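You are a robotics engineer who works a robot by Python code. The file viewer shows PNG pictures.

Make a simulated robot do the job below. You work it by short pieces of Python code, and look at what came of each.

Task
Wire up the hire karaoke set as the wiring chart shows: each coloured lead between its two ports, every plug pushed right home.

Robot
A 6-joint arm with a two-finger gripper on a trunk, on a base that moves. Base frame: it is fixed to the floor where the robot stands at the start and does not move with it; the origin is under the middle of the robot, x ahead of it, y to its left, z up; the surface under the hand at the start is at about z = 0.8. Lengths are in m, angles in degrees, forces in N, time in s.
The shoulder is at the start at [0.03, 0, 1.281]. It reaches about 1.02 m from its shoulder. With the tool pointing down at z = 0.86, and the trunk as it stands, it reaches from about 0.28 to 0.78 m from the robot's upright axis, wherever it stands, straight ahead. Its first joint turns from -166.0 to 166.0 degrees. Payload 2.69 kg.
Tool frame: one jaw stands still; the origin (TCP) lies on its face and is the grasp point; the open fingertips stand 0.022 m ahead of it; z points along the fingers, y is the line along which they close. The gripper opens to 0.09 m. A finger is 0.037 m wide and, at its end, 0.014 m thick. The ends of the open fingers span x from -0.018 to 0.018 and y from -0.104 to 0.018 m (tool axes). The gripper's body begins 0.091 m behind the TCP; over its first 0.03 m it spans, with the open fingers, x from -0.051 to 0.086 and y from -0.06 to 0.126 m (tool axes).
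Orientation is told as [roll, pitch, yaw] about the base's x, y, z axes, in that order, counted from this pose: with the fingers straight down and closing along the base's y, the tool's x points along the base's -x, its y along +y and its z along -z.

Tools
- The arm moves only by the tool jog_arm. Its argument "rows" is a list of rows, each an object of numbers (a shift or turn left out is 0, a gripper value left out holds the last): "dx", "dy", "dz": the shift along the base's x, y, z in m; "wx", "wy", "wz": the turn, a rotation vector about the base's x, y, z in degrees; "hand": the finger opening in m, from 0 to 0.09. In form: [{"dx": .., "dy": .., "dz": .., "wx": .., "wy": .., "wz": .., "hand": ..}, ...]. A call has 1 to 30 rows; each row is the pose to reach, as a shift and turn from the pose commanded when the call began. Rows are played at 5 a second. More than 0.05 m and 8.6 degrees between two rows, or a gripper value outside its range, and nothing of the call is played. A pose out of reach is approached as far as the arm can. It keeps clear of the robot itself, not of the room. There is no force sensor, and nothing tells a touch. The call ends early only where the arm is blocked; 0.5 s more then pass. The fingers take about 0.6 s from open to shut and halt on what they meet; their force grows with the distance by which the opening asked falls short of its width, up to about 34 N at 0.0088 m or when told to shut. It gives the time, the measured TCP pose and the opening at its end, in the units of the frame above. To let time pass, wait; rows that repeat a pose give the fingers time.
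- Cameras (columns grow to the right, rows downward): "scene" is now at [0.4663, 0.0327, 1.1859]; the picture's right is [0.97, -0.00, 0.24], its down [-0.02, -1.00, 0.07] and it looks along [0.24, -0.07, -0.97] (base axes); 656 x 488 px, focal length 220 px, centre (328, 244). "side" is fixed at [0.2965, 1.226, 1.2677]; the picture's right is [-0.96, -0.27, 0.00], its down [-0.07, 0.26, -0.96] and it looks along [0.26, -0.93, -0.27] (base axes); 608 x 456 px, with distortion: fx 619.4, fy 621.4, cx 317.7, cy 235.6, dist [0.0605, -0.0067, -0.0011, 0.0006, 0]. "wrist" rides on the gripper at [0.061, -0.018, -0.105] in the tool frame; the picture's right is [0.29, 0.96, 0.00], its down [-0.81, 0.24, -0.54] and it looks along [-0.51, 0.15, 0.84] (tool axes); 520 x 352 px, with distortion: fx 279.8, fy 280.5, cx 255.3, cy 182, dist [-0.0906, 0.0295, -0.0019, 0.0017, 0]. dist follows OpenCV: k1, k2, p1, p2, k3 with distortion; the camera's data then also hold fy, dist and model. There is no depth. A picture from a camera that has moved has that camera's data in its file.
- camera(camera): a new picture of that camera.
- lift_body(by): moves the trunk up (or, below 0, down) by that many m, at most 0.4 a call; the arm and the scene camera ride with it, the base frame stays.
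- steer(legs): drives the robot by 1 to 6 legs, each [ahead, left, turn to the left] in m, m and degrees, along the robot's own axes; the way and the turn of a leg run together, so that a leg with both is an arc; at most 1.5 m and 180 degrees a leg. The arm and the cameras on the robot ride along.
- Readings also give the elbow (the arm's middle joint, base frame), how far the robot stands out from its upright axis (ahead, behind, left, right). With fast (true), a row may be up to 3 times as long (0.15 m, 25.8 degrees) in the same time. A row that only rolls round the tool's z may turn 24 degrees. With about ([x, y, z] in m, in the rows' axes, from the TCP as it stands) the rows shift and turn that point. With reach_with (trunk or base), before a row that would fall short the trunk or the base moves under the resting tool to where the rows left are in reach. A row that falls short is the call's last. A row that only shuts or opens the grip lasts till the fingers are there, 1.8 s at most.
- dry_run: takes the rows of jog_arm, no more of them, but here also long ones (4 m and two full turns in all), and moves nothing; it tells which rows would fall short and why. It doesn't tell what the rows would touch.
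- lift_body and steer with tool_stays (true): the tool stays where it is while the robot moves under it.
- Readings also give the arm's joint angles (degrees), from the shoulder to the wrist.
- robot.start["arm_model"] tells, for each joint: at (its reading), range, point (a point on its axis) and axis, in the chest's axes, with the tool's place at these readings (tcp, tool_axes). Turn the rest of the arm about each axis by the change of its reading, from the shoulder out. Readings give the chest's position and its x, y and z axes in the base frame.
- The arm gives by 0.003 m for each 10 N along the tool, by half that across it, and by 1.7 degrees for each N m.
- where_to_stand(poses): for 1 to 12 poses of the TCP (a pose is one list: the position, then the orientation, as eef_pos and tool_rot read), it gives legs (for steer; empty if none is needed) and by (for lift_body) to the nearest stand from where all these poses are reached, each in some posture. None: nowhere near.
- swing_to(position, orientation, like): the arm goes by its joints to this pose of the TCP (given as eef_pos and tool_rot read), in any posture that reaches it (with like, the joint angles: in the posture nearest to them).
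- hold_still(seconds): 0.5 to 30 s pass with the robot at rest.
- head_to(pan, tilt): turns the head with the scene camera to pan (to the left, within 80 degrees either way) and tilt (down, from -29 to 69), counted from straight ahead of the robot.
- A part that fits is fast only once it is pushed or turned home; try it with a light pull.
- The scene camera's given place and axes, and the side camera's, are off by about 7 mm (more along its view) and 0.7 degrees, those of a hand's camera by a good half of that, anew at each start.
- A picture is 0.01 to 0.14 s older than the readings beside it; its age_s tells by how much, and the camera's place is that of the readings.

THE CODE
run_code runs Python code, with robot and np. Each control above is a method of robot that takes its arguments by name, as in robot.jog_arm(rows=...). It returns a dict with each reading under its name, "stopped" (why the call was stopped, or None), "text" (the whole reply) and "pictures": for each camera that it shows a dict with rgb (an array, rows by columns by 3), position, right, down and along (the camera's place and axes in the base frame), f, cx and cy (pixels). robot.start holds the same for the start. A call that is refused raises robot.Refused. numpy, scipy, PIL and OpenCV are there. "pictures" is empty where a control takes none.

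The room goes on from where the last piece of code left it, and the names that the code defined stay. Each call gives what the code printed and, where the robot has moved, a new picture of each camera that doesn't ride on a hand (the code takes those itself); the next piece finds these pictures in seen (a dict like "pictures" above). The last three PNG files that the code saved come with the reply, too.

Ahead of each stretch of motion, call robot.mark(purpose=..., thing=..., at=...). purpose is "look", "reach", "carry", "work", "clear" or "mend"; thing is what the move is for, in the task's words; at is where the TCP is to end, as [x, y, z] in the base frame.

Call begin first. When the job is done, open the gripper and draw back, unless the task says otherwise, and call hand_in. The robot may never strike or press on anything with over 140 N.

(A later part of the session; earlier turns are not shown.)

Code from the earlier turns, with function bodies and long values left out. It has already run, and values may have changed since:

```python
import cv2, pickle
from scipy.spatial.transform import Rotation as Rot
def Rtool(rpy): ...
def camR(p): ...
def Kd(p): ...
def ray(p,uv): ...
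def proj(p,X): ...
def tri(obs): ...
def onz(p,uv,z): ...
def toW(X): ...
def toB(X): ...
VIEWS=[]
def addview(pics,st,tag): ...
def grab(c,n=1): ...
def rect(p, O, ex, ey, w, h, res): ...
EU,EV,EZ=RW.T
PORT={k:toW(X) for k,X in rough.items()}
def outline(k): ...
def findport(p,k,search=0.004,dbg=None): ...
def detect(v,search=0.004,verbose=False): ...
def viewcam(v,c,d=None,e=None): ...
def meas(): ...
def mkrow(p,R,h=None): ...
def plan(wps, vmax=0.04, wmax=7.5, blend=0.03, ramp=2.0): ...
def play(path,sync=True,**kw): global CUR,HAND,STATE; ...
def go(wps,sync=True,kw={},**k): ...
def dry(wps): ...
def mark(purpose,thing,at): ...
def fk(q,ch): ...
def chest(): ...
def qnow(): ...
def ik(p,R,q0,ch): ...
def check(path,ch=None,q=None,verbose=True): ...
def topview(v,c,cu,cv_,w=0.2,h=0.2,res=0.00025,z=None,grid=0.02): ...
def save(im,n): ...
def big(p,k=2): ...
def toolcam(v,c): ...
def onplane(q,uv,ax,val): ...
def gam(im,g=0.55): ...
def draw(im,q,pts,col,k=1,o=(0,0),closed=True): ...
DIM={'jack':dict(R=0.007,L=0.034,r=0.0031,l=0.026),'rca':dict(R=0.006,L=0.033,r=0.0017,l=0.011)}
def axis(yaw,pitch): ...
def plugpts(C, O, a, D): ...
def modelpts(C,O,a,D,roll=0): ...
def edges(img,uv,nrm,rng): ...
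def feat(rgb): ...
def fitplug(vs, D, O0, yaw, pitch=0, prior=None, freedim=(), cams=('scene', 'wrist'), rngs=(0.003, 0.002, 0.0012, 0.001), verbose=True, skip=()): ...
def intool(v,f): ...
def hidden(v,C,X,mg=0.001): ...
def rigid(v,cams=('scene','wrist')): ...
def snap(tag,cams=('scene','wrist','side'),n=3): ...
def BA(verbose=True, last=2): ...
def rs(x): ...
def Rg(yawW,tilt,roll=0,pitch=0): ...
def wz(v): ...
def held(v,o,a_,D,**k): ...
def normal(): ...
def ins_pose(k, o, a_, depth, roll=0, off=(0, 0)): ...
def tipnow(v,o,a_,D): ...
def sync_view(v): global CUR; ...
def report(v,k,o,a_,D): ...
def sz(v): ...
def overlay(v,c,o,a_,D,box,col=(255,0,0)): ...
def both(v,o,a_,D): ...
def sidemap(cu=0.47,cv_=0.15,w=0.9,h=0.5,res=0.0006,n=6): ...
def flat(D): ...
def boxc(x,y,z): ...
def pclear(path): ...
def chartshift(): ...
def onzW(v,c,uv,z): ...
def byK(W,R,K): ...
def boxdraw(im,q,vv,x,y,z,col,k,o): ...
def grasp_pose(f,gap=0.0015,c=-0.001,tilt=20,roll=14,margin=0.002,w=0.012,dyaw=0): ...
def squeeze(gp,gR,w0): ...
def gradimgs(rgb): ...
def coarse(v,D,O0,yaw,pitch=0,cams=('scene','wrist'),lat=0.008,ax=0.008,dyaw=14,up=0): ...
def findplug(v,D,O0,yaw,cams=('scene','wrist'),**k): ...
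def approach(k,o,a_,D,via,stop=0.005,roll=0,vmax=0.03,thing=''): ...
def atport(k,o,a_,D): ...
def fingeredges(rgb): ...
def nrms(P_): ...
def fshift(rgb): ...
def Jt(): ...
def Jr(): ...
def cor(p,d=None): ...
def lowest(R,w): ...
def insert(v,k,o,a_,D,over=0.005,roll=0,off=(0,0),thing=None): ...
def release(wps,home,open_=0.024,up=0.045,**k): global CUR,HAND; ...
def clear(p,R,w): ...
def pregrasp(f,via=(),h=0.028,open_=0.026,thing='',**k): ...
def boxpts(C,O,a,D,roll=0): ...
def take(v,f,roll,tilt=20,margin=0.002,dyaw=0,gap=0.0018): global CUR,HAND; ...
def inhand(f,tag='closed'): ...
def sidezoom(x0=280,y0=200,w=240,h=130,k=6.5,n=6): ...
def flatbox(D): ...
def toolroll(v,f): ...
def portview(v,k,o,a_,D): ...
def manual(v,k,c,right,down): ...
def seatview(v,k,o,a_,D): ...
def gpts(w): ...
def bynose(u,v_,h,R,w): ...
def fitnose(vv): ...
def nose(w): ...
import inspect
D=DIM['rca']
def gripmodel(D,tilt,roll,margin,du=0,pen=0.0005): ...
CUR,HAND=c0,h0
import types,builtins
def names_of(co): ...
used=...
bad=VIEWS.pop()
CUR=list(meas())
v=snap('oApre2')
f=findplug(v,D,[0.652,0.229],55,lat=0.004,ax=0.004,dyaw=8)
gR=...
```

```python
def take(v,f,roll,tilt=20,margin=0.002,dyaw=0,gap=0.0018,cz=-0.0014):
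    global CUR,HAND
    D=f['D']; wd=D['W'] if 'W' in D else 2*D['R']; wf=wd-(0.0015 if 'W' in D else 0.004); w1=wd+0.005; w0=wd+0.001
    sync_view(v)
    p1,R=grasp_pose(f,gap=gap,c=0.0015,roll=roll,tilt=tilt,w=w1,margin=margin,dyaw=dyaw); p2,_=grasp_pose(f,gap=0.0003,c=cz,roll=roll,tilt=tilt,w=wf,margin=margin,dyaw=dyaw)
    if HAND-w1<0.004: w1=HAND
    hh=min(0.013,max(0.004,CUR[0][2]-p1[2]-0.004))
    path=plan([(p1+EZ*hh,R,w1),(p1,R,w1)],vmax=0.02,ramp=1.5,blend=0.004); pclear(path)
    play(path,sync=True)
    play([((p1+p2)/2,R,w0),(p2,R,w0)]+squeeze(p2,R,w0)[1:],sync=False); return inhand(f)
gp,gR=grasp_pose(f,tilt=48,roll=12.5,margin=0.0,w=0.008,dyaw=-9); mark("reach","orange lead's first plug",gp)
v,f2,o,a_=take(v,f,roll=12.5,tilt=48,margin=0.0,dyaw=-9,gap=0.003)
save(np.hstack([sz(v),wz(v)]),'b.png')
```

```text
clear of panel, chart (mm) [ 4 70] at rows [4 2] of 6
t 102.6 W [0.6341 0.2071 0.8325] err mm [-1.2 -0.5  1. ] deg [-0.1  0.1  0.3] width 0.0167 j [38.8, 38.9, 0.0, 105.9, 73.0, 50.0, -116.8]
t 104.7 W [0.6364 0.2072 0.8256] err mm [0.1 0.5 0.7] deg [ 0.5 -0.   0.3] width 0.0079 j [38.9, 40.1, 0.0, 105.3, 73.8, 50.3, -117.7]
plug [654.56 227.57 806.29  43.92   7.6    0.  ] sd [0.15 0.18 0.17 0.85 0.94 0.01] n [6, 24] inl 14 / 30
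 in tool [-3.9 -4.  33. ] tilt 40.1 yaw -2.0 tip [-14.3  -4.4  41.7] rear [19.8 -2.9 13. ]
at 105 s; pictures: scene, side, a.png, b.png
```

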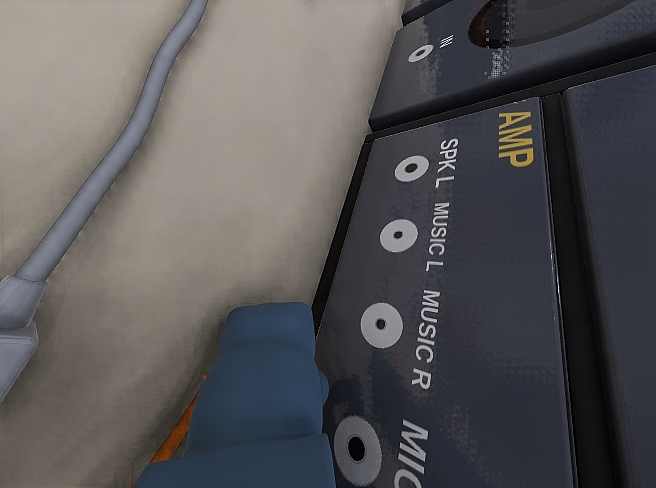

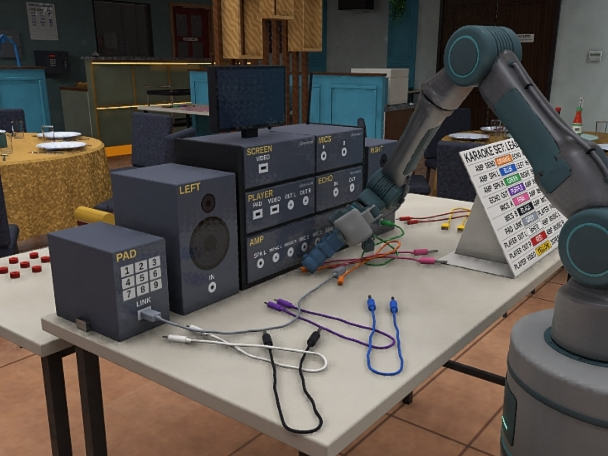

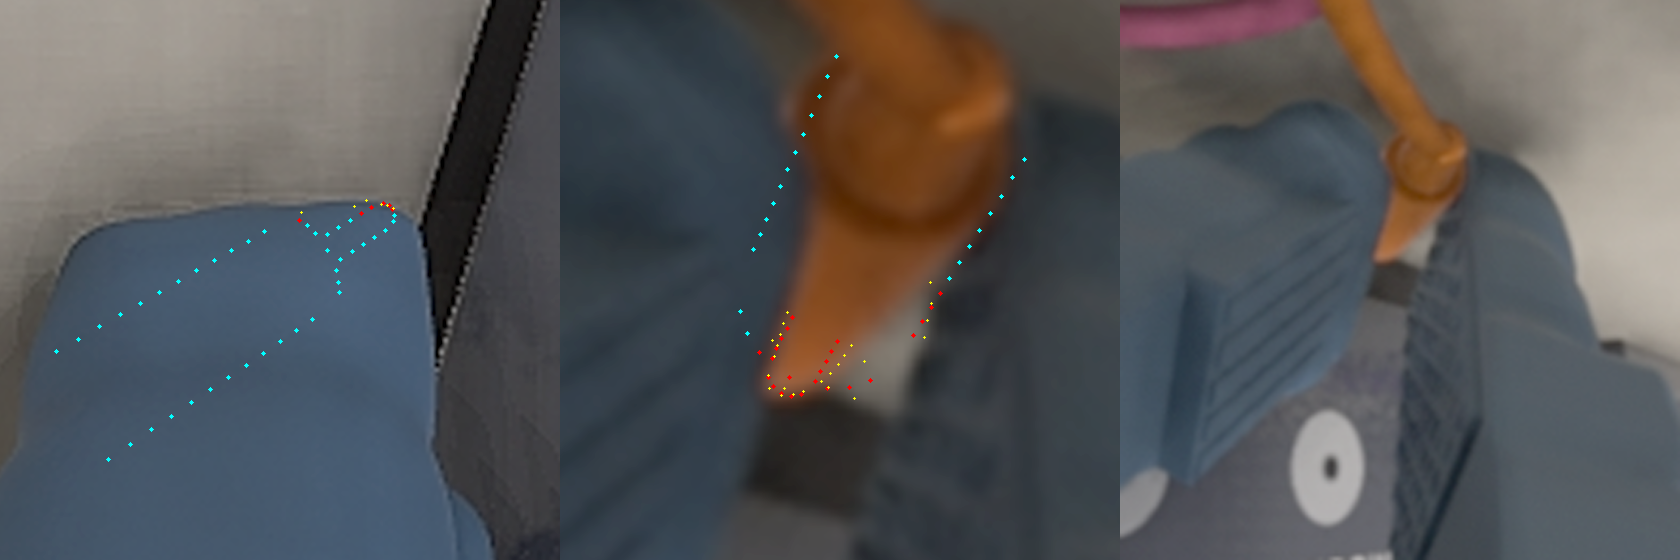

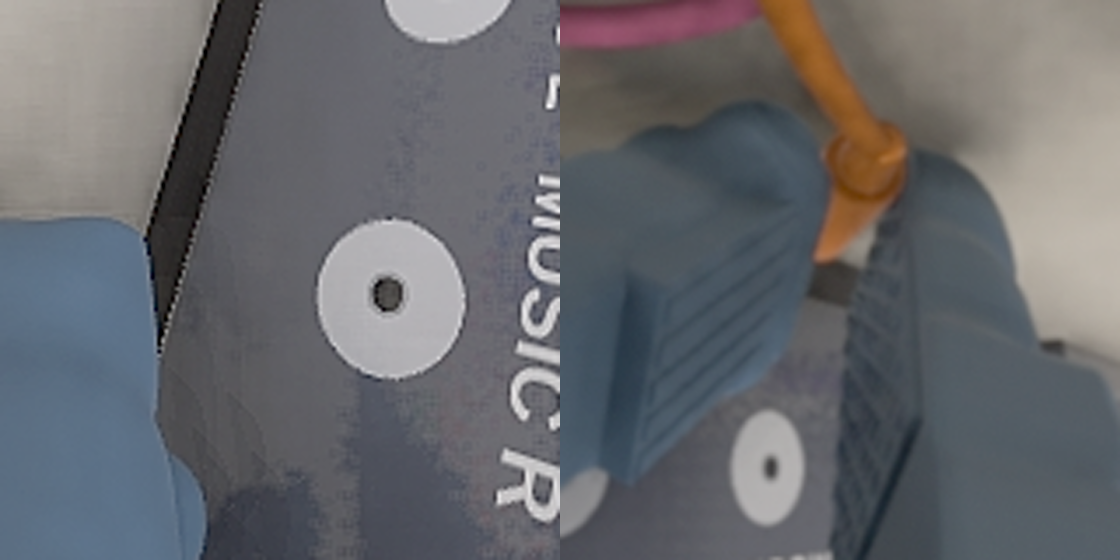

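```python
def ovl(v,c,O,yaw,pitch,D,box,k=10,g=0.7):
    x0,y0,n=box; qq=viewcam(v,c); im=np.ascontiguousarray(gam(cv2.resize(v['pics'][c]['rgb'][y0:y0+n,x0:x0+n],None,fx=k,fy=k,interpolation=cv2.INTER_CUBIC),g))
    a=axis(yaw,pitch); l=np.cross(EZ,a); l/=np.linalg.norm(l); up=np.cross(a,l); t=np.linspace(0,2*np.pi,50); C=np.outer(np.cos(t),l)+np.outer(np.sin(t),up); O=toB(O)
    for s,r_,col in((0,D['R'],(255,0,0)),(-D['L'],D['R'],(0,255,0)),(D['l']-D['r'],D['r'],(0,255,255))): draw(im,qq,O+a*s+C*r_,col,k,(x0,y0))
    return im
rear=np.array([0.6527,0.2286,0.8058])-0.031*np.array([np.cos(np.radians(56.4)),np.sin(np.radians(56.4)),0])
print(rear,(toB(rear)-v['pos'])@v['R'])
ims=[]
for yw in(36,28,20):
    O=rear+0.031*np.array([np.cos(np.radians(yw)),np.sin(np.radians(yw)),0]); ims.append(ovl(v,'wrist',O,yw,0,D,(215,100,60),9))
save(np.hstack(ims),'a.png')
save(sidezoom(270,220,120,80,10),'b.png')
```

```text
[0.6355 0.2028 0.8058] [ 0.0167 -0.0066  0.0096]
at 105 s; pictures: a.png, b.png
```

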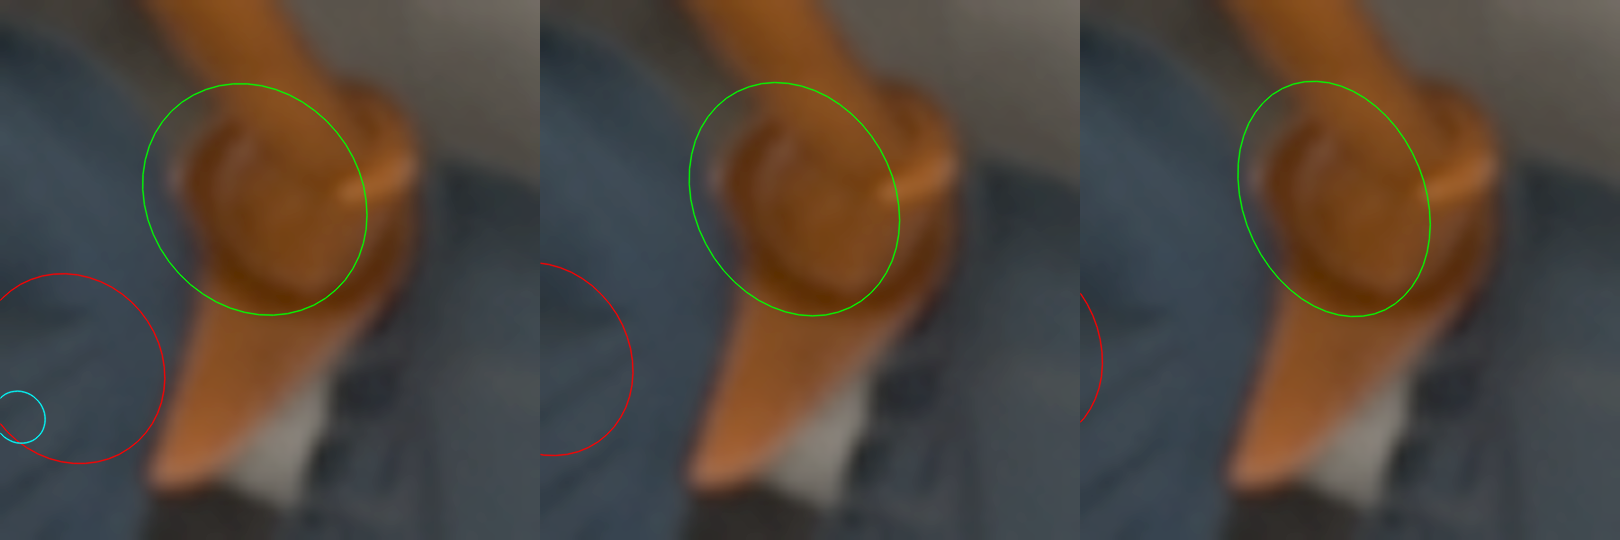

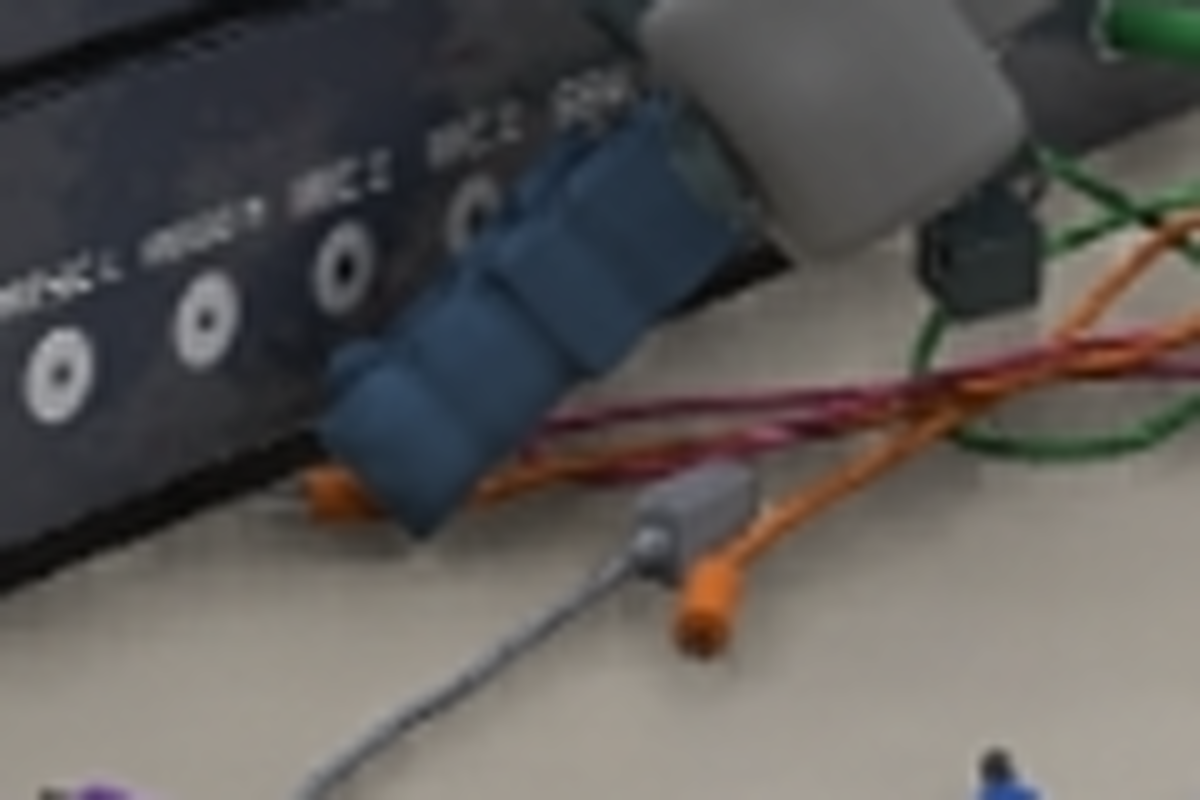

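```python
def hidden(v,C,X,mg=0.001):
    Ct=v['R'].T@(C-v['pos']); Xt=(X-v['pos'])@v['R']; t=np.linspace(0.02,0.995,160)[None,:,None]; L=Ct+(Xt[:,None]-Ct)*t
    x,y,z=L[...,0],L[...,1],L[...,2]; w=v['width']; yn,zn=nose(w)
    f1=(abs(x)<0.0178+mg)&(z<0.0215+mg)&(y>0.0015)&(y<0.012+np.clip(0.02-z,0,0.03)*0.3)
    f2=(np.maximum(abs(x)-0.0128,0)**2+(y-yn)**2+(z-zn)**2)<(0.0097+mg*0.3)**2
    yc=yn+(-0.045-yn)*np.clip((zn-z)/(zn+0.085),0,1)
    f3=(abs(x)<0.0185+mg)&(z<zn)&(y<yc+0.009)&(y>yc-0.014)
    return (f1|f2|f3).any(1)
def plugpts(C,O,a,D):
    # kind 0 body side,1 shoulder,2 pin side,3 tip,4 rear rim (only when seen from well behind)
    w=C-O; sc_=w@a; n=w-sc_*a; dist=np.linalg.norm(n); n/=dist; m=np.cross(a,n); Pp=[];T=[];Oo=[];kind=[]
    def add(p,t,o,k): Pp.append(p);T.append(t);Oo.append(o);kind.append(k)
    def behind_body(p):
        s=np.linspace(0.03,0.6,60)[:,None]; L=p+(C-p)*s*0.6-O; ax=L@a; rr=np.linalg.norm(L-np.outer(ax,a),axis=1); return ((ax<0)&(ax>-D['L'])&(rr<D['R']+0.0004)).any()
    for rad,ss,k in((D['R'],np.linspace(-D['L']+0.003,-0.003,12),0),(D['r'],np.linspace(0.004,D['l']-D['r']-0.0005,10 if D['l']>0.02 else 5),2)):
        al=np.arccos(min(rad/dist,0.95))
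        for sg in(1,-1):
            e=np.cos(al)*n+sg*np.sin(al)*m
            for s_ in ss: p=O+a*s_+rad*e; add(p,a,e,-1 if k==2 and behind_body(p) else k)
    for th in np.radians([-55,-40,-25,0,25,40,55]):
        e=np.cos(th)*n*(1 if sc_<0 else -1)+np.sin(th)*m; t=np.cross(a,e)
        add(O+D['R']*e,t,a,1)
    cen=O+a*(D['l']-D['r']); w2=C-cen; w2/=np.linalg.norm(w2); a2=a-(a@w2)*w2; a2/=np.linalg.norm(a2); m2=np.cross(w2,a2)
    for th in np.radians([-50,-25,0,25,50]):
        e=np.cos(th)*a2+np.sin(th)*m2; p=cen+D['r']*e; add(p,np.cross(w2,e),e,-1 if behind_body(p) else 3)
    for th in np.radians([-110,-90,-70,-50,-30,-10,10,30,50,70,90,110]):
        e=np.cos(th)*n+np.sin(th)*m; add(O-a*D['L']+D['R']*e,np.cross(a,e),e,4 if sc_+D['L']<-0.5*dist else -1)
    return np.array(Pp),np.array(T),np.array(Oo),np.array(kind)
def dirW(yaw,pitch=0): return toW(axis(yaw,pitch))
res_=[]
for yw in(41,37):
    rr=rear+np.array([-0.0015,0.002,0]); O=rr+0.031*dirW(yw)
    ff=fitplug(v,D,O,yw,prior=lambda x:[(x[2]-31*np.sin(np.radians(x[4]))-806)/0.6,x[4]/3],cams=('wrist',),rngs=(0.002,0.0015,0.001,0.001)); res_.append(ff['im'])
    o,a_=intool(v,ff); print((o*1e3).round(1),'tilt %.1f yaw %.1f'%(np.degrees(np.arctan2(a_[2],-a_[0])),np.degrees(np.arcsin(a_[1]))),'rear',((o-a_*D['L'])*1e3).round(1))
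qq=viewcam(v,'side'); imS=np.ascontiguousarray(sidezoom(285,250,45,35,16))
for s_,col in((0,(255,0,0)),(0.0135,(0,255,255)),(-0.031,(0,255,0))):
    uv=(proj(qq,toB(ff['O'])+axis(ff['yaw'],ff['pitch'])*s_)[0]-[285,250]+.5)*16; cv2.circle(imS,tuple(uv.round().astype(int)),4,col,1)
save(np.hstack(res_+[imS]),'a.png')
```

```text
plug [657.36 224.94 806.77  40.92   0.71   0.  ] sd [1.06 1.52 0.48 0.57 0.42 0.01] n [21] inl 17 / 21
[-4.9 -7.6 32.1] tilt 46.2 yaw -6.4 rear [16.5 -4.1  9.8]
plug [657.35 224.92 806.78  40.89   0.71   0.  ] sd [1.07 1.52 0.48 0.57 0.42 0.01] n [21] inl 17 / 21
[-4.9 -7.6 32. ] tilt 46.2 yaw -6.5 rear [16.5 -4.1  9.8]
at 105 s; pictures: a.png
```

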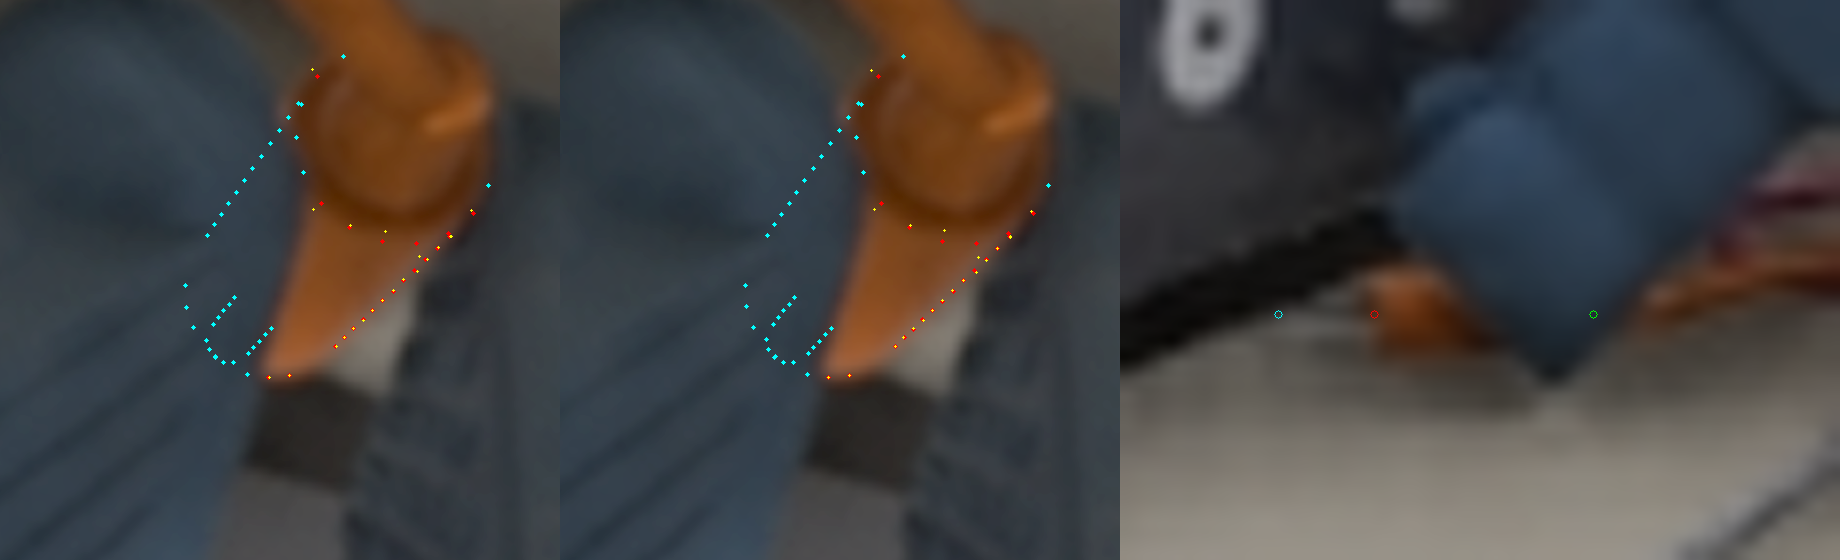

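```python
k='SEND'; CUR=list(meas())
pp,pR=ins_pose(k,o,a_,D['l']+0.005,15)
Rm=Rot.from_matrix([CUR[1],pR]).mean([0.65,0.35]).as_matrix()
path,ok=approach(k,o,a_,D,[(CUR[0]+EZ*0.025-EU*0.006,CUR[1]),(toB([0.612,0.16,0.868]),Rm)],roll=15)
if ok:
    mark("carry","orange lead's first plug to AMP SEND",ins_pose(k,o,a_,0,15)[0]); play(path)
    v=atport(k,o,a_,D); f2,o2,a2=held(v,o,a_,D,rngs=(0.0015,0.001,0.001),prior=None); report(v,k,o2,a2,D)
    save(np.hstack([f2['im'],wz(v)]),'a.png'); save(portview(v,k,o,a_,D),'b.png')
```

```text
OK rows 13 err 0.0000 min [  39.   28.  105.   73.   32. -119.] max [  46.   40.  121.  103.   51. -115.] step [2. 3. 4. 7. 3. 2.]
  clear of panel, chart (mm) [18  8] at rows [0 6] of 13
t 107.6 W [0.6328 0.0877 0.8644] err mm [ 0.7  0.8 -2.5] deg [-0.4  0.2 -0.7] width 0.0069 j [44.7, 29.6, 0.0, 117.9, 103.7, 31.8, -117.4]
  rings [('scene', 'MIC1'), ('scene', 'MIC2'), ('scene', 'SEND'), ('scene', 'RET'), ('scene', 'EIN'), ('wrist', 'SPKL'), ('wrist', 'MUSL'), ('wrist', 'MUSR'), ('wrist', 'MIC1'), ('wrist', 'MIC2'), ('wrist', 'PVID'), ('wrist', 'OUTL')]
  tip-port mm u -4.7 v -0.1 z -2.0 | shoulder gap 18.2 | yaw -0.6 pitch -0.1
plug [652.78  87.05 846.56   2.88  -2.27   0.  ] sd [1.04 0.39 0.33 0.46 0.38 0.01] n [0, 23] inl 20 / 23
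 in tool [-0.8 -6.9 26.3] tilt 49.1 yaw -4.0 tip [-9.6 -7.9 36.4] rear [19.5 -4.8  2.9]
  tip-port mm u -11.7 v 0.3 z -1.5 | shoulder gap 25.2 | yaw 2.5 pitch -2.3
at 108 s; pictures: scene, side, a.png, b.png
```

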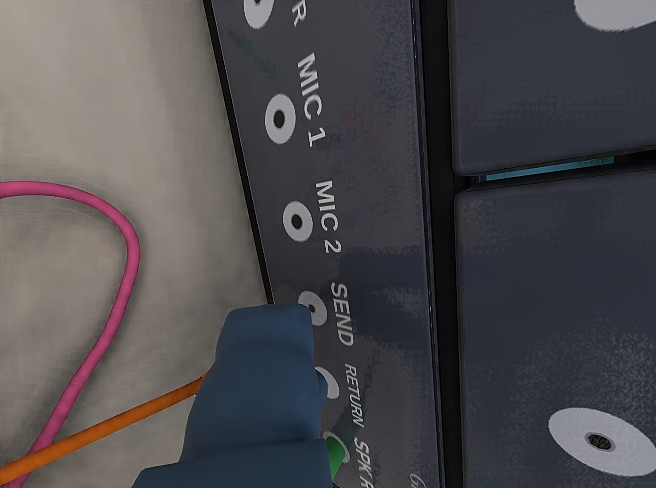

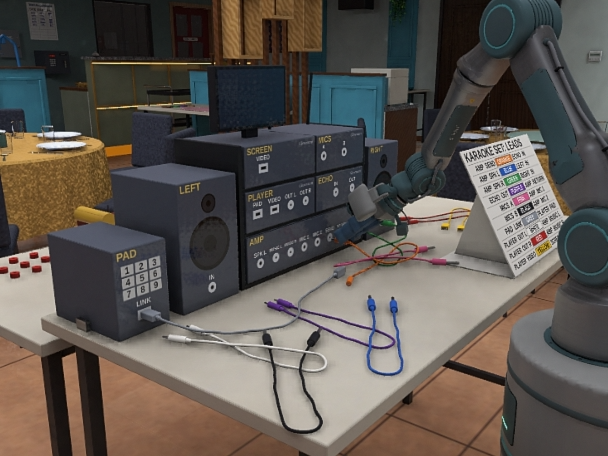

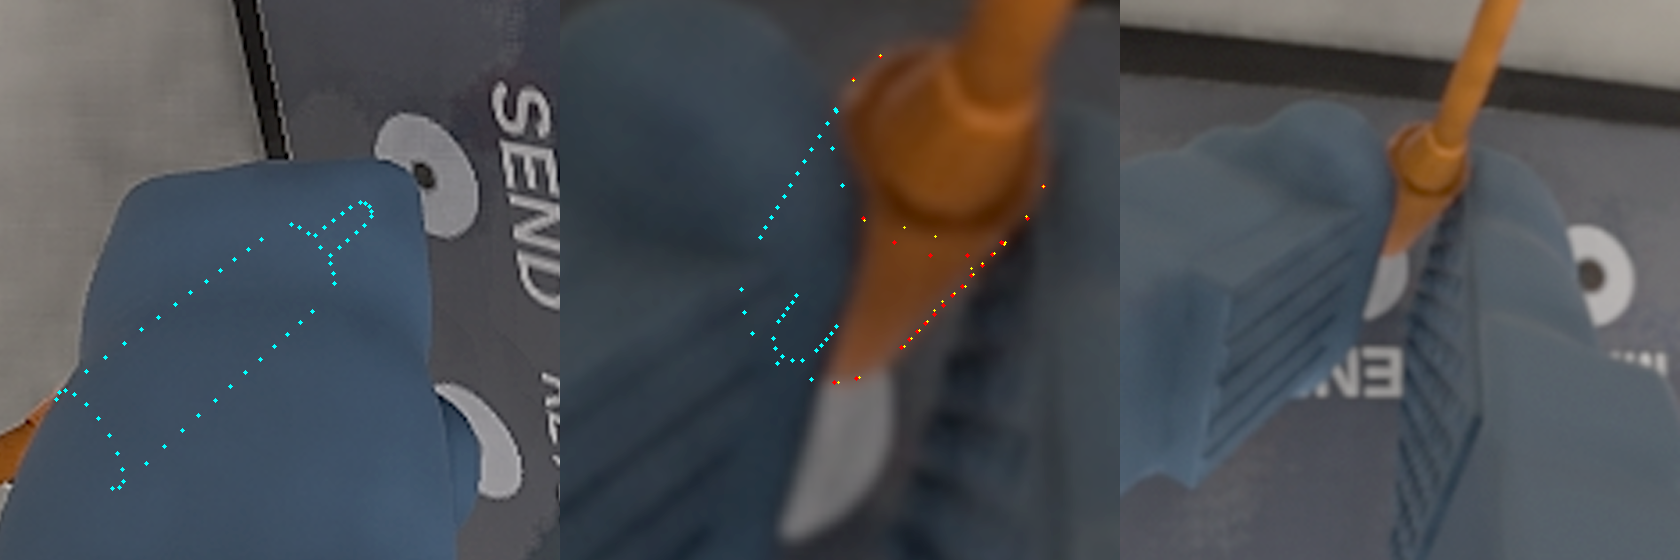

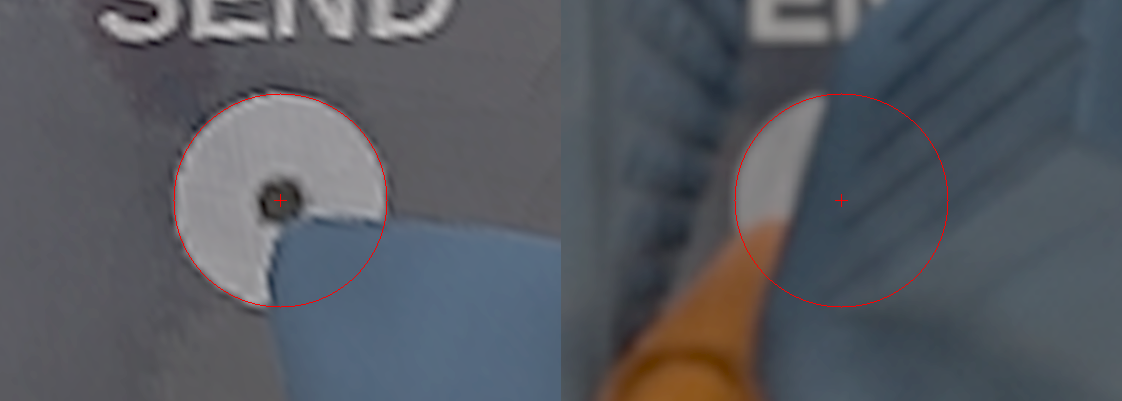

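```python
tags=[vv['tag'] for vv in VIEWS[-6:]]; print(tags)
vp2=[vv for vv in VIEWS if vv['tag']=='oApre2'][-1]; vcl=[vv for vv in VIEWS if vv['tag']=='closed'][-1]; vp1=[vv for vv in VIEWS if vv['tag']=='oApre'][-1]
g2=fitplug(vp2,D,f['O'],f['yaw'],prior=flat(D),freedim=('L','R'),rngs=(0.002,0.0015,0.001,0.001))
g1=fitplug(vp1,D,[0.65124,0.22384,0.8058],19,prior=flat(D),freedim=('L','R'),rngs=(0.002,0.0015,0.001,0.001))
save(np.hstack([g2['im'][:,560:],g1['im'][:,560:]]),'a.png')
cr=lambda vv:gam(cv2.resize(vv['pics']['wrist']['rgb'][95:175,205:285],None,fx=9,fy=9,interpolation=cv2.INTER_CUBIC),0.6)
A_,B_=cr(vcl).copy(),cr(v).copy()
for im_ in(A_,B_):
    for j in range(0,720,90): cv2.line(im_,(j,0),(j,719),(255,255,0),1); cv2.line(im_,(0,j),(719,j),(255,255,0),1)
save(np.hstack([A_,B_]),'b.png')
qq=viewcam(v,'side'); imS=np.ascontiguousarray(gam(sidezoom(320,212,50,40,18,n=10),0.7))
for s_,col in((0,(255,0,0)),(0.0135,(0,255,255)),(-0.031,(0,255,0))):
    uv=(proj(qq,v['pos']+v['e'][:3]+v['R']@(o+a_*s_))[0]-[320,212]+.5)*18; cv2.circle(imS,tuple(uv.round().astype(int)),4,col,1)
cv2.circle(imS,tuple(((proj(qq,toB(PORT[k]))[0]-[320,212]+.5)*18).round().astype(int)),4,(255,255,0),1)
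save(imS,'c.png')
```

```text
['oA1', 'oApre', 'closed', 'oApre2', 'closed', 'atSEND']
plug [652.62 228.61 805.85  56.18  -0.25  -0.    32.34   5.73] sd [0.12 0.06 0.11 0.39 0.41 0.01 0.44 0.04] n [24, 54] inl 70 / 78
plug [651.23 223.81 805.87  18.99  -0.1   -0.    31.01   5.74] sd [0.09 0.05 0.1  0.15 0.32 0.01 0.28 0.03] n [46, 56] inl 88 / 102
at 108 s; pictures: a.png, b.png, c.png
```

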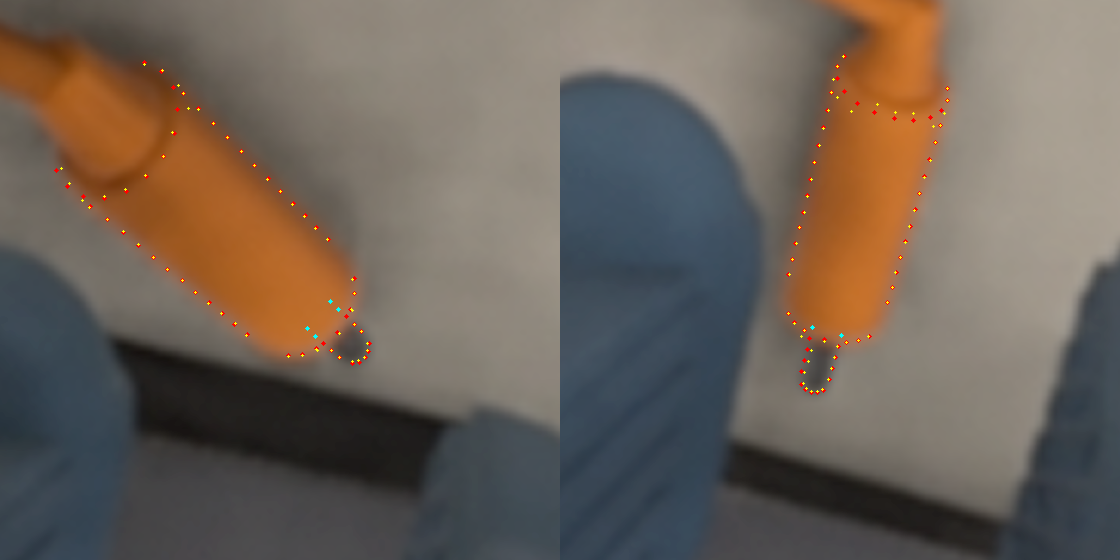

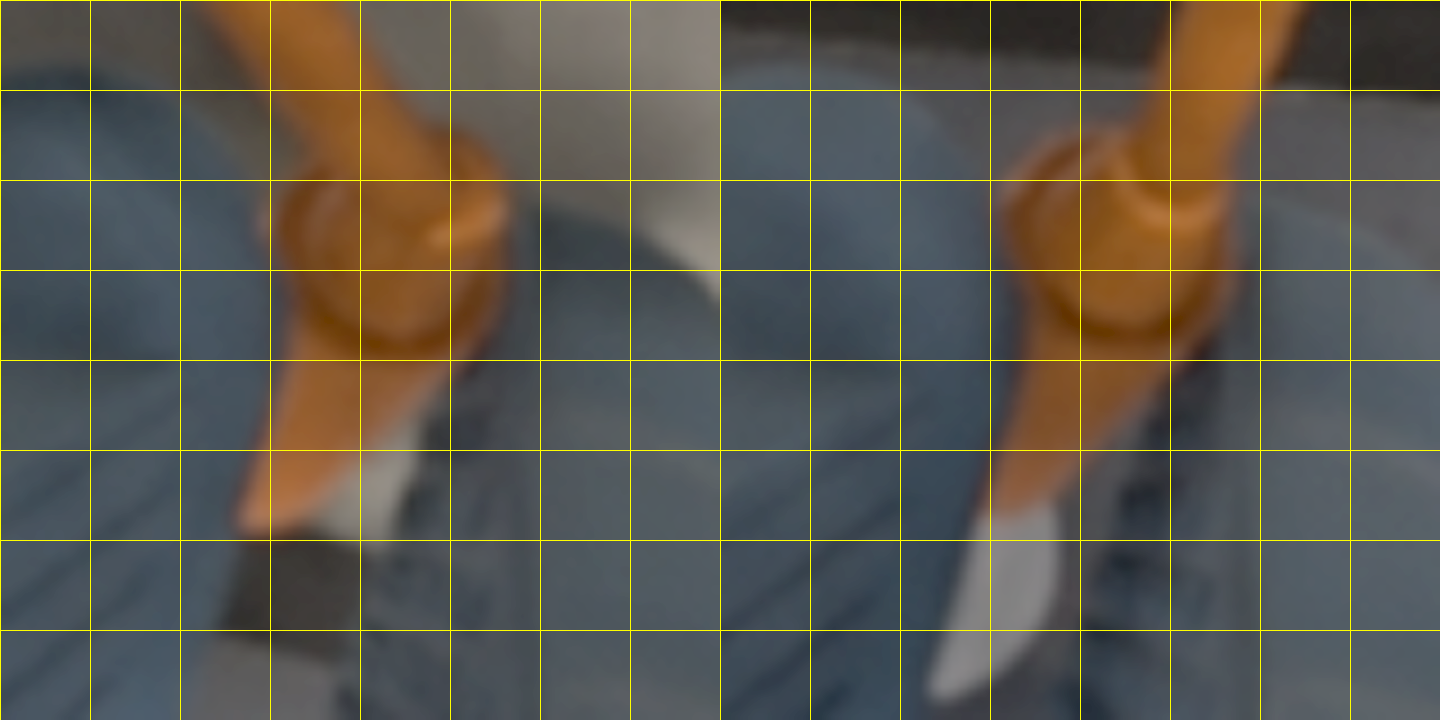

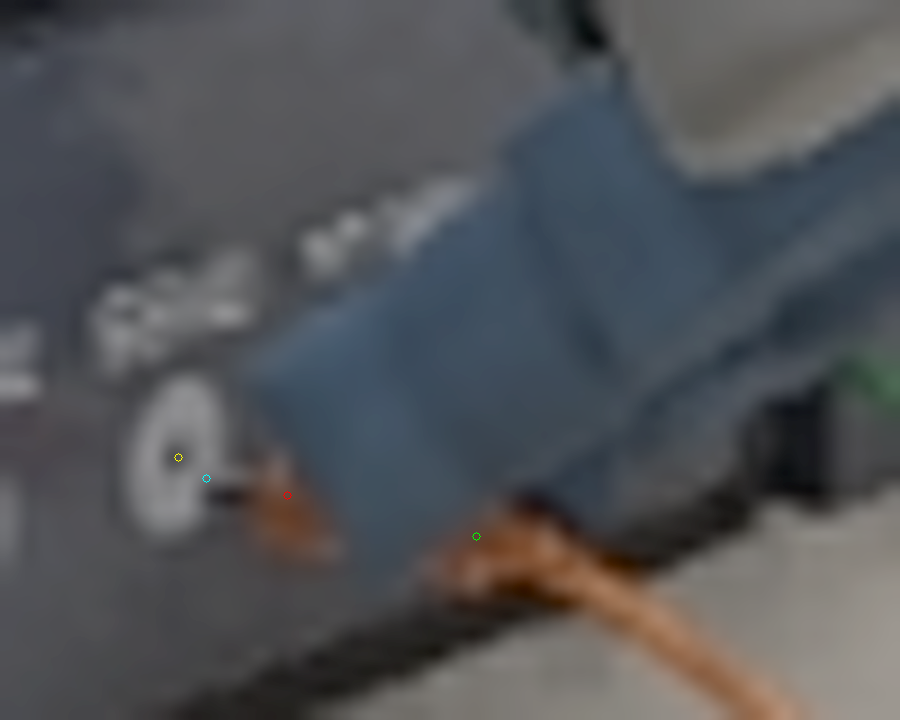

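```python
DIM['rca'].update(R=0.00575,L=0.032); D=DIM['rca']
def heldax(v,o,a_,D,ds=0.0,sig=0.4,**kw):
    O_=toW(v['pos']+v['R']@(o+a_*ds)); A=toW(v['R']@a_)
    return held(v,o+a_*ds,a_,D,prior=lambda x:[(x[:3]-O_*1e3)@A/sig],**kw)
ims=[]
for ds in(0,0.002):
    for skip in((),(4,)):
        f2,o2,a2=heldax(v,o,a_,D,ds,rngs=(0.0015,0.001,0.001),skip=skip); report(v,k,o2,a2,D); ims.append(f2['im'][:,560:])
save(np.hstack(ims[:1]+ims[2:]),'a.png')
v_=snap('chk'); print(v_['width']); VIEWS.pop()
```

```text
plug [660.38  89.62 844.23   4.18  -3.21   0.  ] sd [0.29 0.13 0.14 0.37 0.36 0.01] n [3, 21] inl 20 / 24
 in tool [-4.1 -5.9 33.9] tilt 50.3 yaw -3.0 tip [-12.7  -6.6  44.2] rear [16.3 -4.2  9.3]
  tip-port mm u -4.2 v 3.2 z -4.1 | shoulder gap 17.7 | yaw 3.8 pitch -3.2
plug [659.91  89.17 844.6    7.54  -6.69   0.  ] sd [0.39 0.27 0.21 2.15 2.36 0.01] n [1, 14] inl 14 / 15
 in tool [-4.1 -6.2 33.2] tilt 54.5 yaw -0.6 tip [-11.9  -6.3  44.2] rear [14.5 -5.8  7.1]
  tip-port mm u -4.8 v 3.5 z -4.5 | shoulder gap 18.3 | yaw 7.2 pitch -6.7
plug [661.29  89.52 844.26   3.01  -1.79   0.  ] sd [0.24 0.11 0.12 0.35 0.32 0.01] n [3, 23] inl 21 / 26
 in tool [-4.7 -6.1 34.5] tilt 48.6 yaw -3.8 tip [-13.6  -6.9  44.6] rear [16.4 -4.  10.5]
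  tip-port mm u -3.2 v 2.8 z -3.7 | shoulder gap 16.7 | yaw 2.6 pitch -1.8
plug [661.65  89.55 844.24   1.32  -0.35   0.  ] sd [0.28 0.22 0.17 1.29 1.52 0.01] n [3, 14] inl 16 / 17
 in tool [-5.  -6.1 34.8] tilt 46.8 yaw -5.0 tip [-14.2  -7.3  44.6] rear [16.9 -3.3 11.5]
  tip-port mm u -2.9 v 2.4 z -3.4 | shoulder gap 16.4 | yaw 1.0 pitch -0.3
0.0069
at 108 s; pictures: a.png
```

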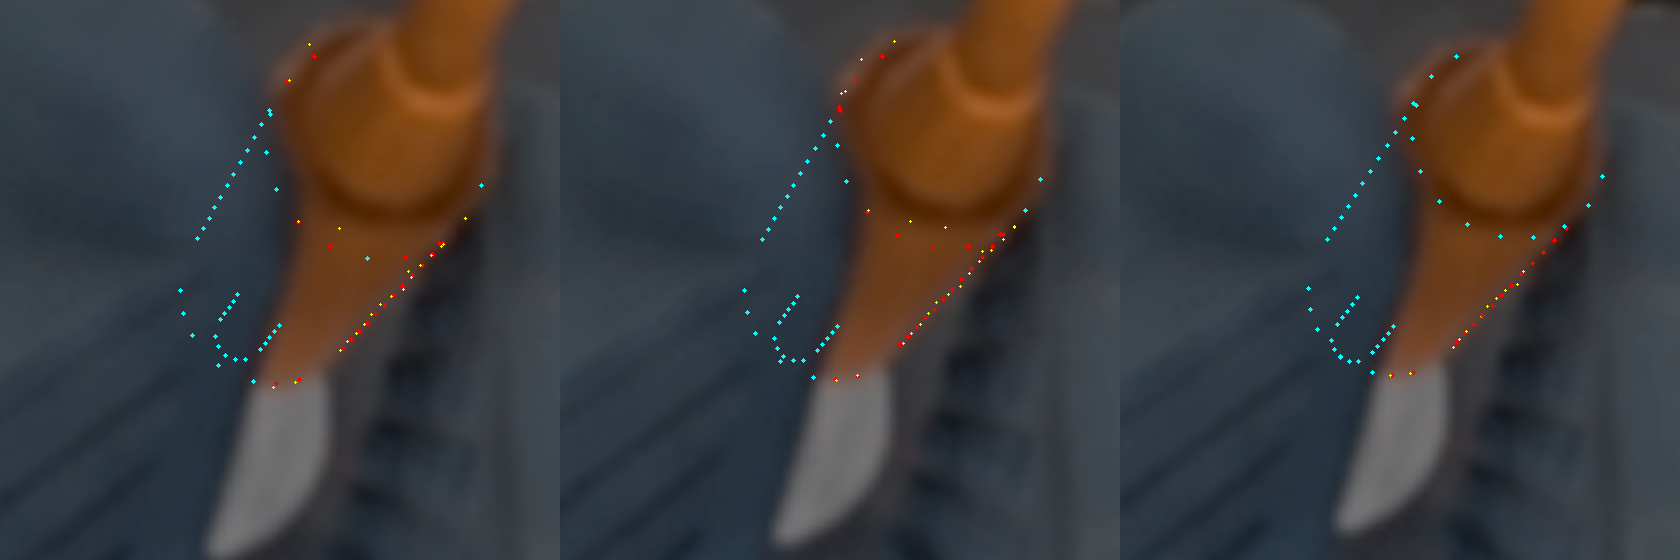

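```python
fa,oa,aa=heldax(v,o,a_,D,0.002,rngs=(0.0015,0.001,0.001),verbose=False); fb,ob,ab=heldax(v,o,a_,D,0.002,rngs=(0.0015,0.001,0.001),skip=(4,),verbose=False)
o=(oa+ob)/2; a_=(aa+ab); a_/=np.linalg.norm(a_); report(v,k,o,a_,D)
sync_view(v); P_=lambda d:ins_pose(k,o,a_,d,15)[0]; Ri=ins_pose(k,o,a_,0,15)[1]; L_=D['l']
mark("work","orange plug into AMP SEND",P_(0))
play([(P_(d),Ri,HAND) for d in(L_+0.0035,L_+0.0025,L_+0.001,L_-0.001,L_-0.003,L_-0.004)],sync=False)
v=snap('midSEND'); detect(v,0.003); v['obs']={kk:oo for kk,oo in v['obs'].items() if kk[1]!=k}; BA(False); report(v,k,o,a_,D)
f2,o2,a2=heldax(v,o,a_,D,0,rngs=(0.0015,0.001,0.001)); report(v,k,o2,a2,D)
def sideport(v,k,o,a_,D,n=10):
    qq=viewcam(v,'side'); c_=proj(qq,toB(PORT[k]))[0]; x0,y0=int(c_[0])-12,int(c_[1])-17
    im=np.ascontiguousarray(gam(sidezoom(x0,y0,45,40,14,n=n),0.7))
    for s_,col in((0,(255,0,0)),(D['l'],(0,255,255)),(-D['L'],(0,255,0))):
        cv2.circle(im,tuple(((proj(qq,v['pos']+v['e'][:3]+v['R']@(o+a_*s_))[0]-[x0,y0]+.5)*14).round().astype(int)),3,col,1)
    cv2.circle(im,tuple(((c_-[x0,y0]+.5)*14).round().astype(int)),3,(255,255,0),1); return im
save(np.hstack([f2['im'][:,560:],sideport(v,k,o,a_,D),sz(v)]),'a.png')
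```

```text
in tool [-4.7 -6.1 34.5] tilt 48.6 yaw -3.8 tip [-13.6  -6.9  44.6] rear [16.4 -4.  10.5]
 in tool [-5.  -6.1 34.8] tilt 46.8 yaw -5.0 tip [-14.2  -7.3  44.6] rear [16.9 -3.3 11.5]
  tip-port mm u -3.0 v 2.6 z -3.6 | shoulder gap 16.5 | yaw 1.8 pitch -1.1
t 109.1 W [0.6382 0.0866 0.8676] err mm [-0.7  0.7 -0.1] deg [-0.1  0.2  0.5] width 0.0069 j [44.3, 29.7, 0.0, 117.7, 106.7, 31.5, -118.6]
  tip-port mm u 3.2 v 0.8 z 0.2 | shoulder gap 10.3 | yaw 0.4 pitch -0.2
plug [668.05  87.88 847.42  -0.07  -0.18   0.  ] sd [0.28 0.16 0.15 0.47 0.39 0.01] n [2, 22] inl 17 / 24
 in tool [-4.9 -6.7 35.1] tilt 47.5 yaw -5.2 tip [-14.   -7.9  45. ] rear [16.6 -3.8 11.6]
  tip-port mm u 3.7 v 0.1 z -0.2 | shoulder gap 9.8 | yaw -0.5 pitch -0.2
at 109 s; pictures: scene, side, a.png
```

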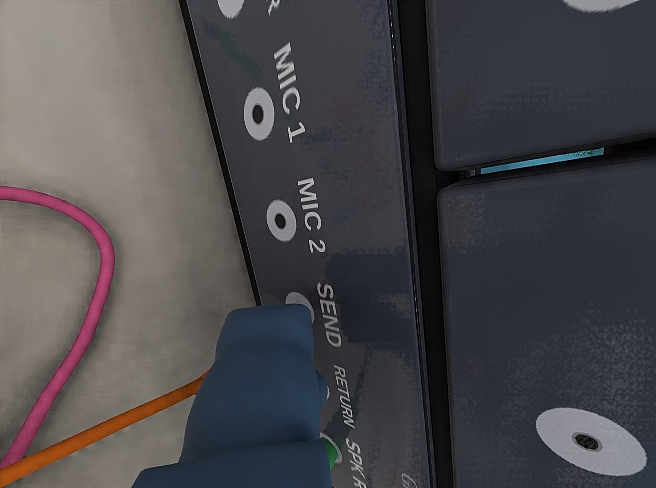

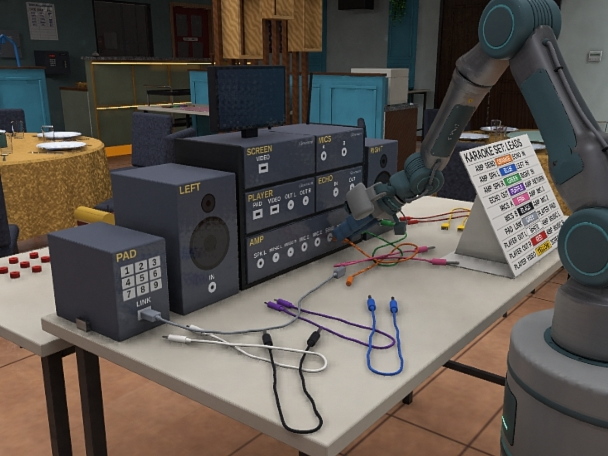

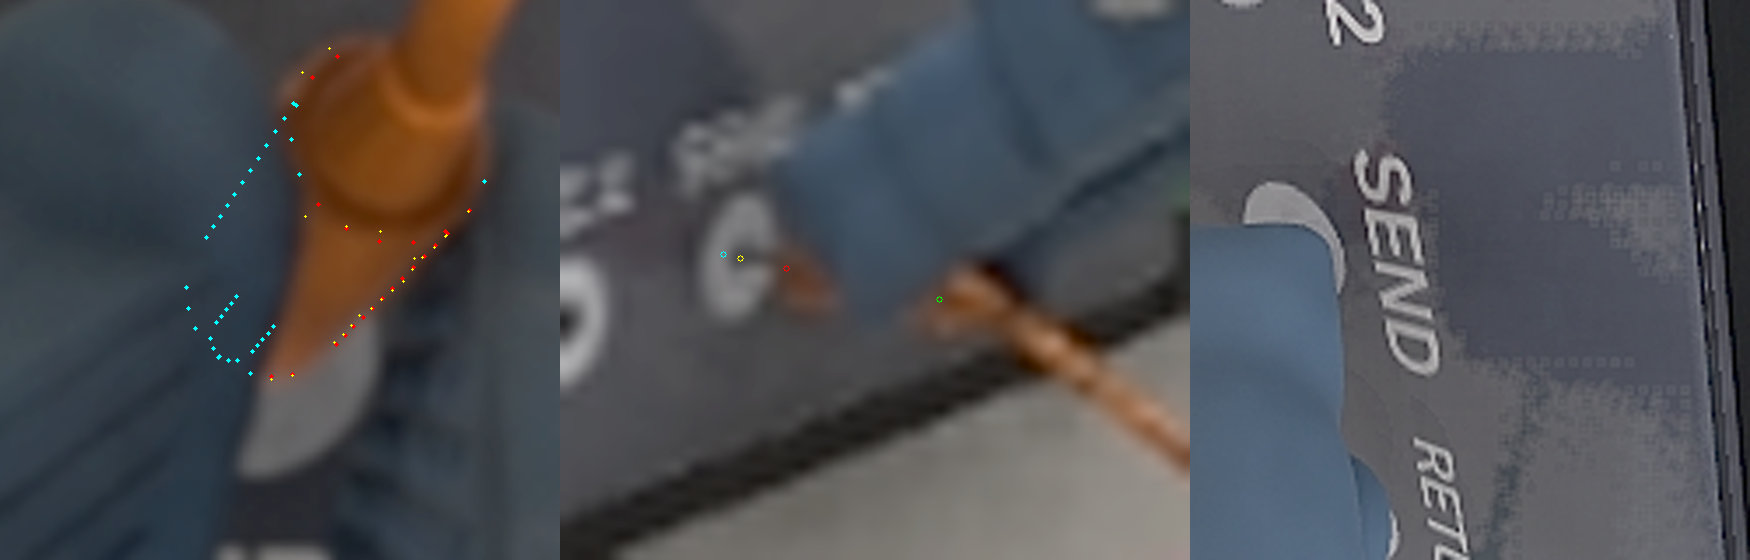

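```python
play([(P_(d),Ri,HAND) for d in(0.006,0.002,-0.002,-0.005,-0.005)],sync=False)
v=snap('inSEND'); detect(v,0.003); v['obs']={kk:oo for kk,oo in v['obs'].items() if kk[1]!=k}; BA(False); report(v,k,o,a_,D)
f2,o2,a2=heldax(v,o,a_,D,0,rngs=(0.0015,0.001,0.001)); report(v,k,o2,a2,D); HOME=(P_(0),Ri); print(clear(v['pos']+v['e'][:3],v['R'],0.007))
save(np.hstack([f2['im'][:,560:],sideport(v,k,o,a_,D),sz(v)]),'a.png')
```

```text
t 110.3 W [0.6509 0.0858 0.8677] err mm [-2.6 -0.2  0. ] deg [-0.1  0.4  0.6] width 0.0069 j [43.8, 30.9, 0.0, 115.2, 104.4, 31.0, -115.7]
  tip-port mm u 15.3 v 0.7 z 0.2 | shoulder gap -1.8 | yaw 0.6 pitch -0.4
plug [679.95  88.05 847.56   2.37  -1.14   0.  ] sd [0.18 0.11 0.12 0.29 0.26 0.01] n [6, 21] inl 23 / 27
 in tool [-4.5 -5.8 35. ] tilt 48.8 yaw -3.3 tip [-13.4  -6.5  45.2] rear [16.5 -3.9 11. ]
  tip-port mm u 15.4 v 1.4 z -0.3 | shoulder gap -1.9 | yaw 2.0 pitch -1.2
(0, 30)
at 110 s; pictures: scene, side, a.png
```

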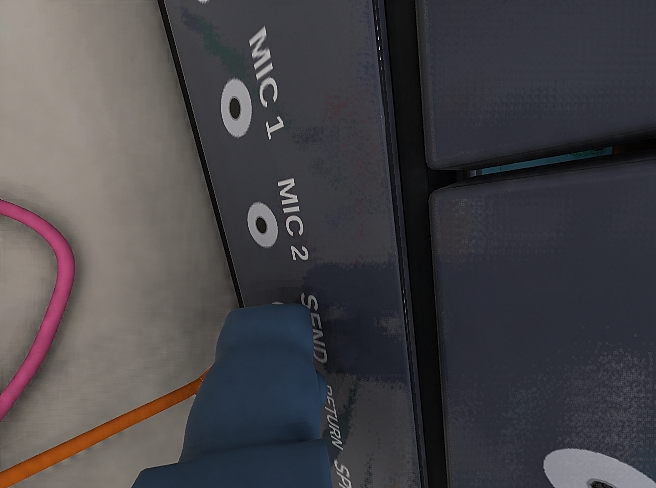

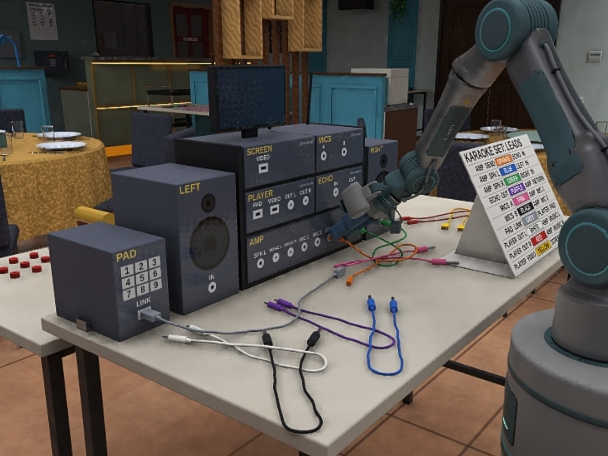

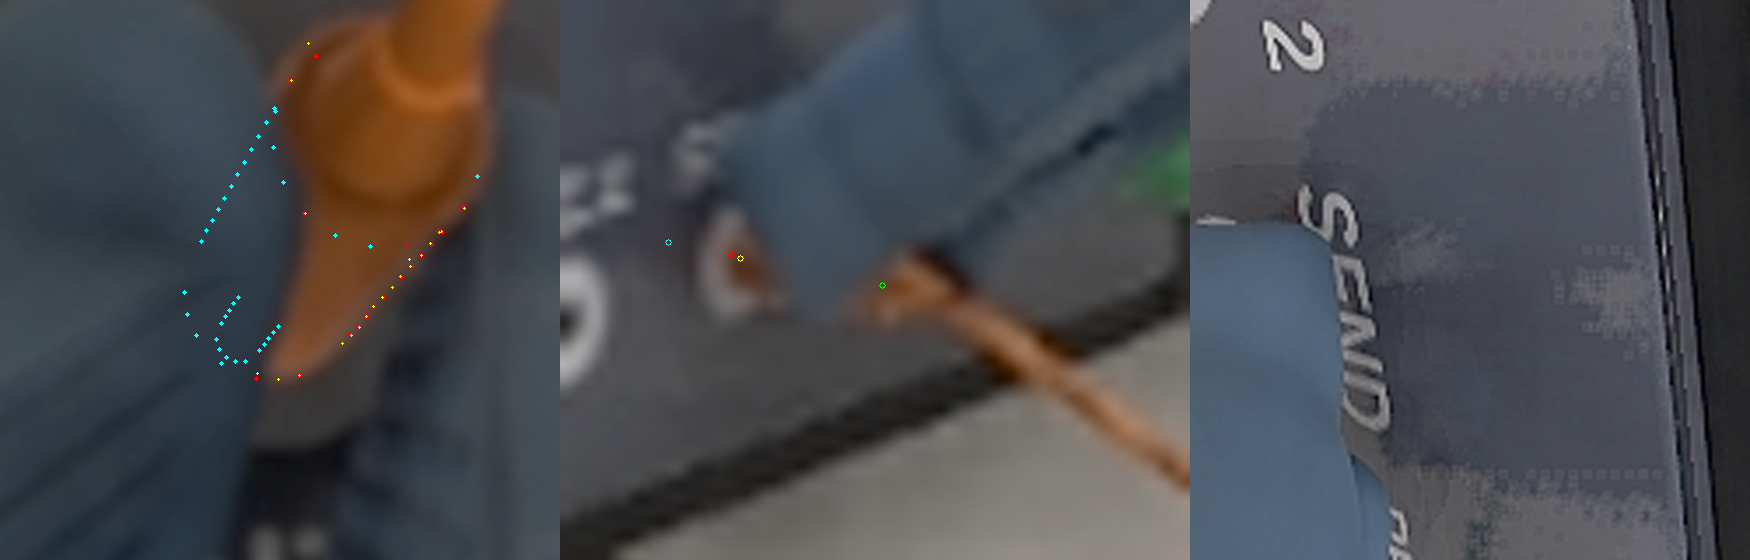

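```python
im,vs_=sidemap(); save(im,'a.png'); save(sidezoom(300,200,200,110,8),'b.png')
save(gam(v['pics']['scene']['rgb'],0.8),'c.png')
```

```text
at 110 s; pictures: a.png, b.png, c.png
```

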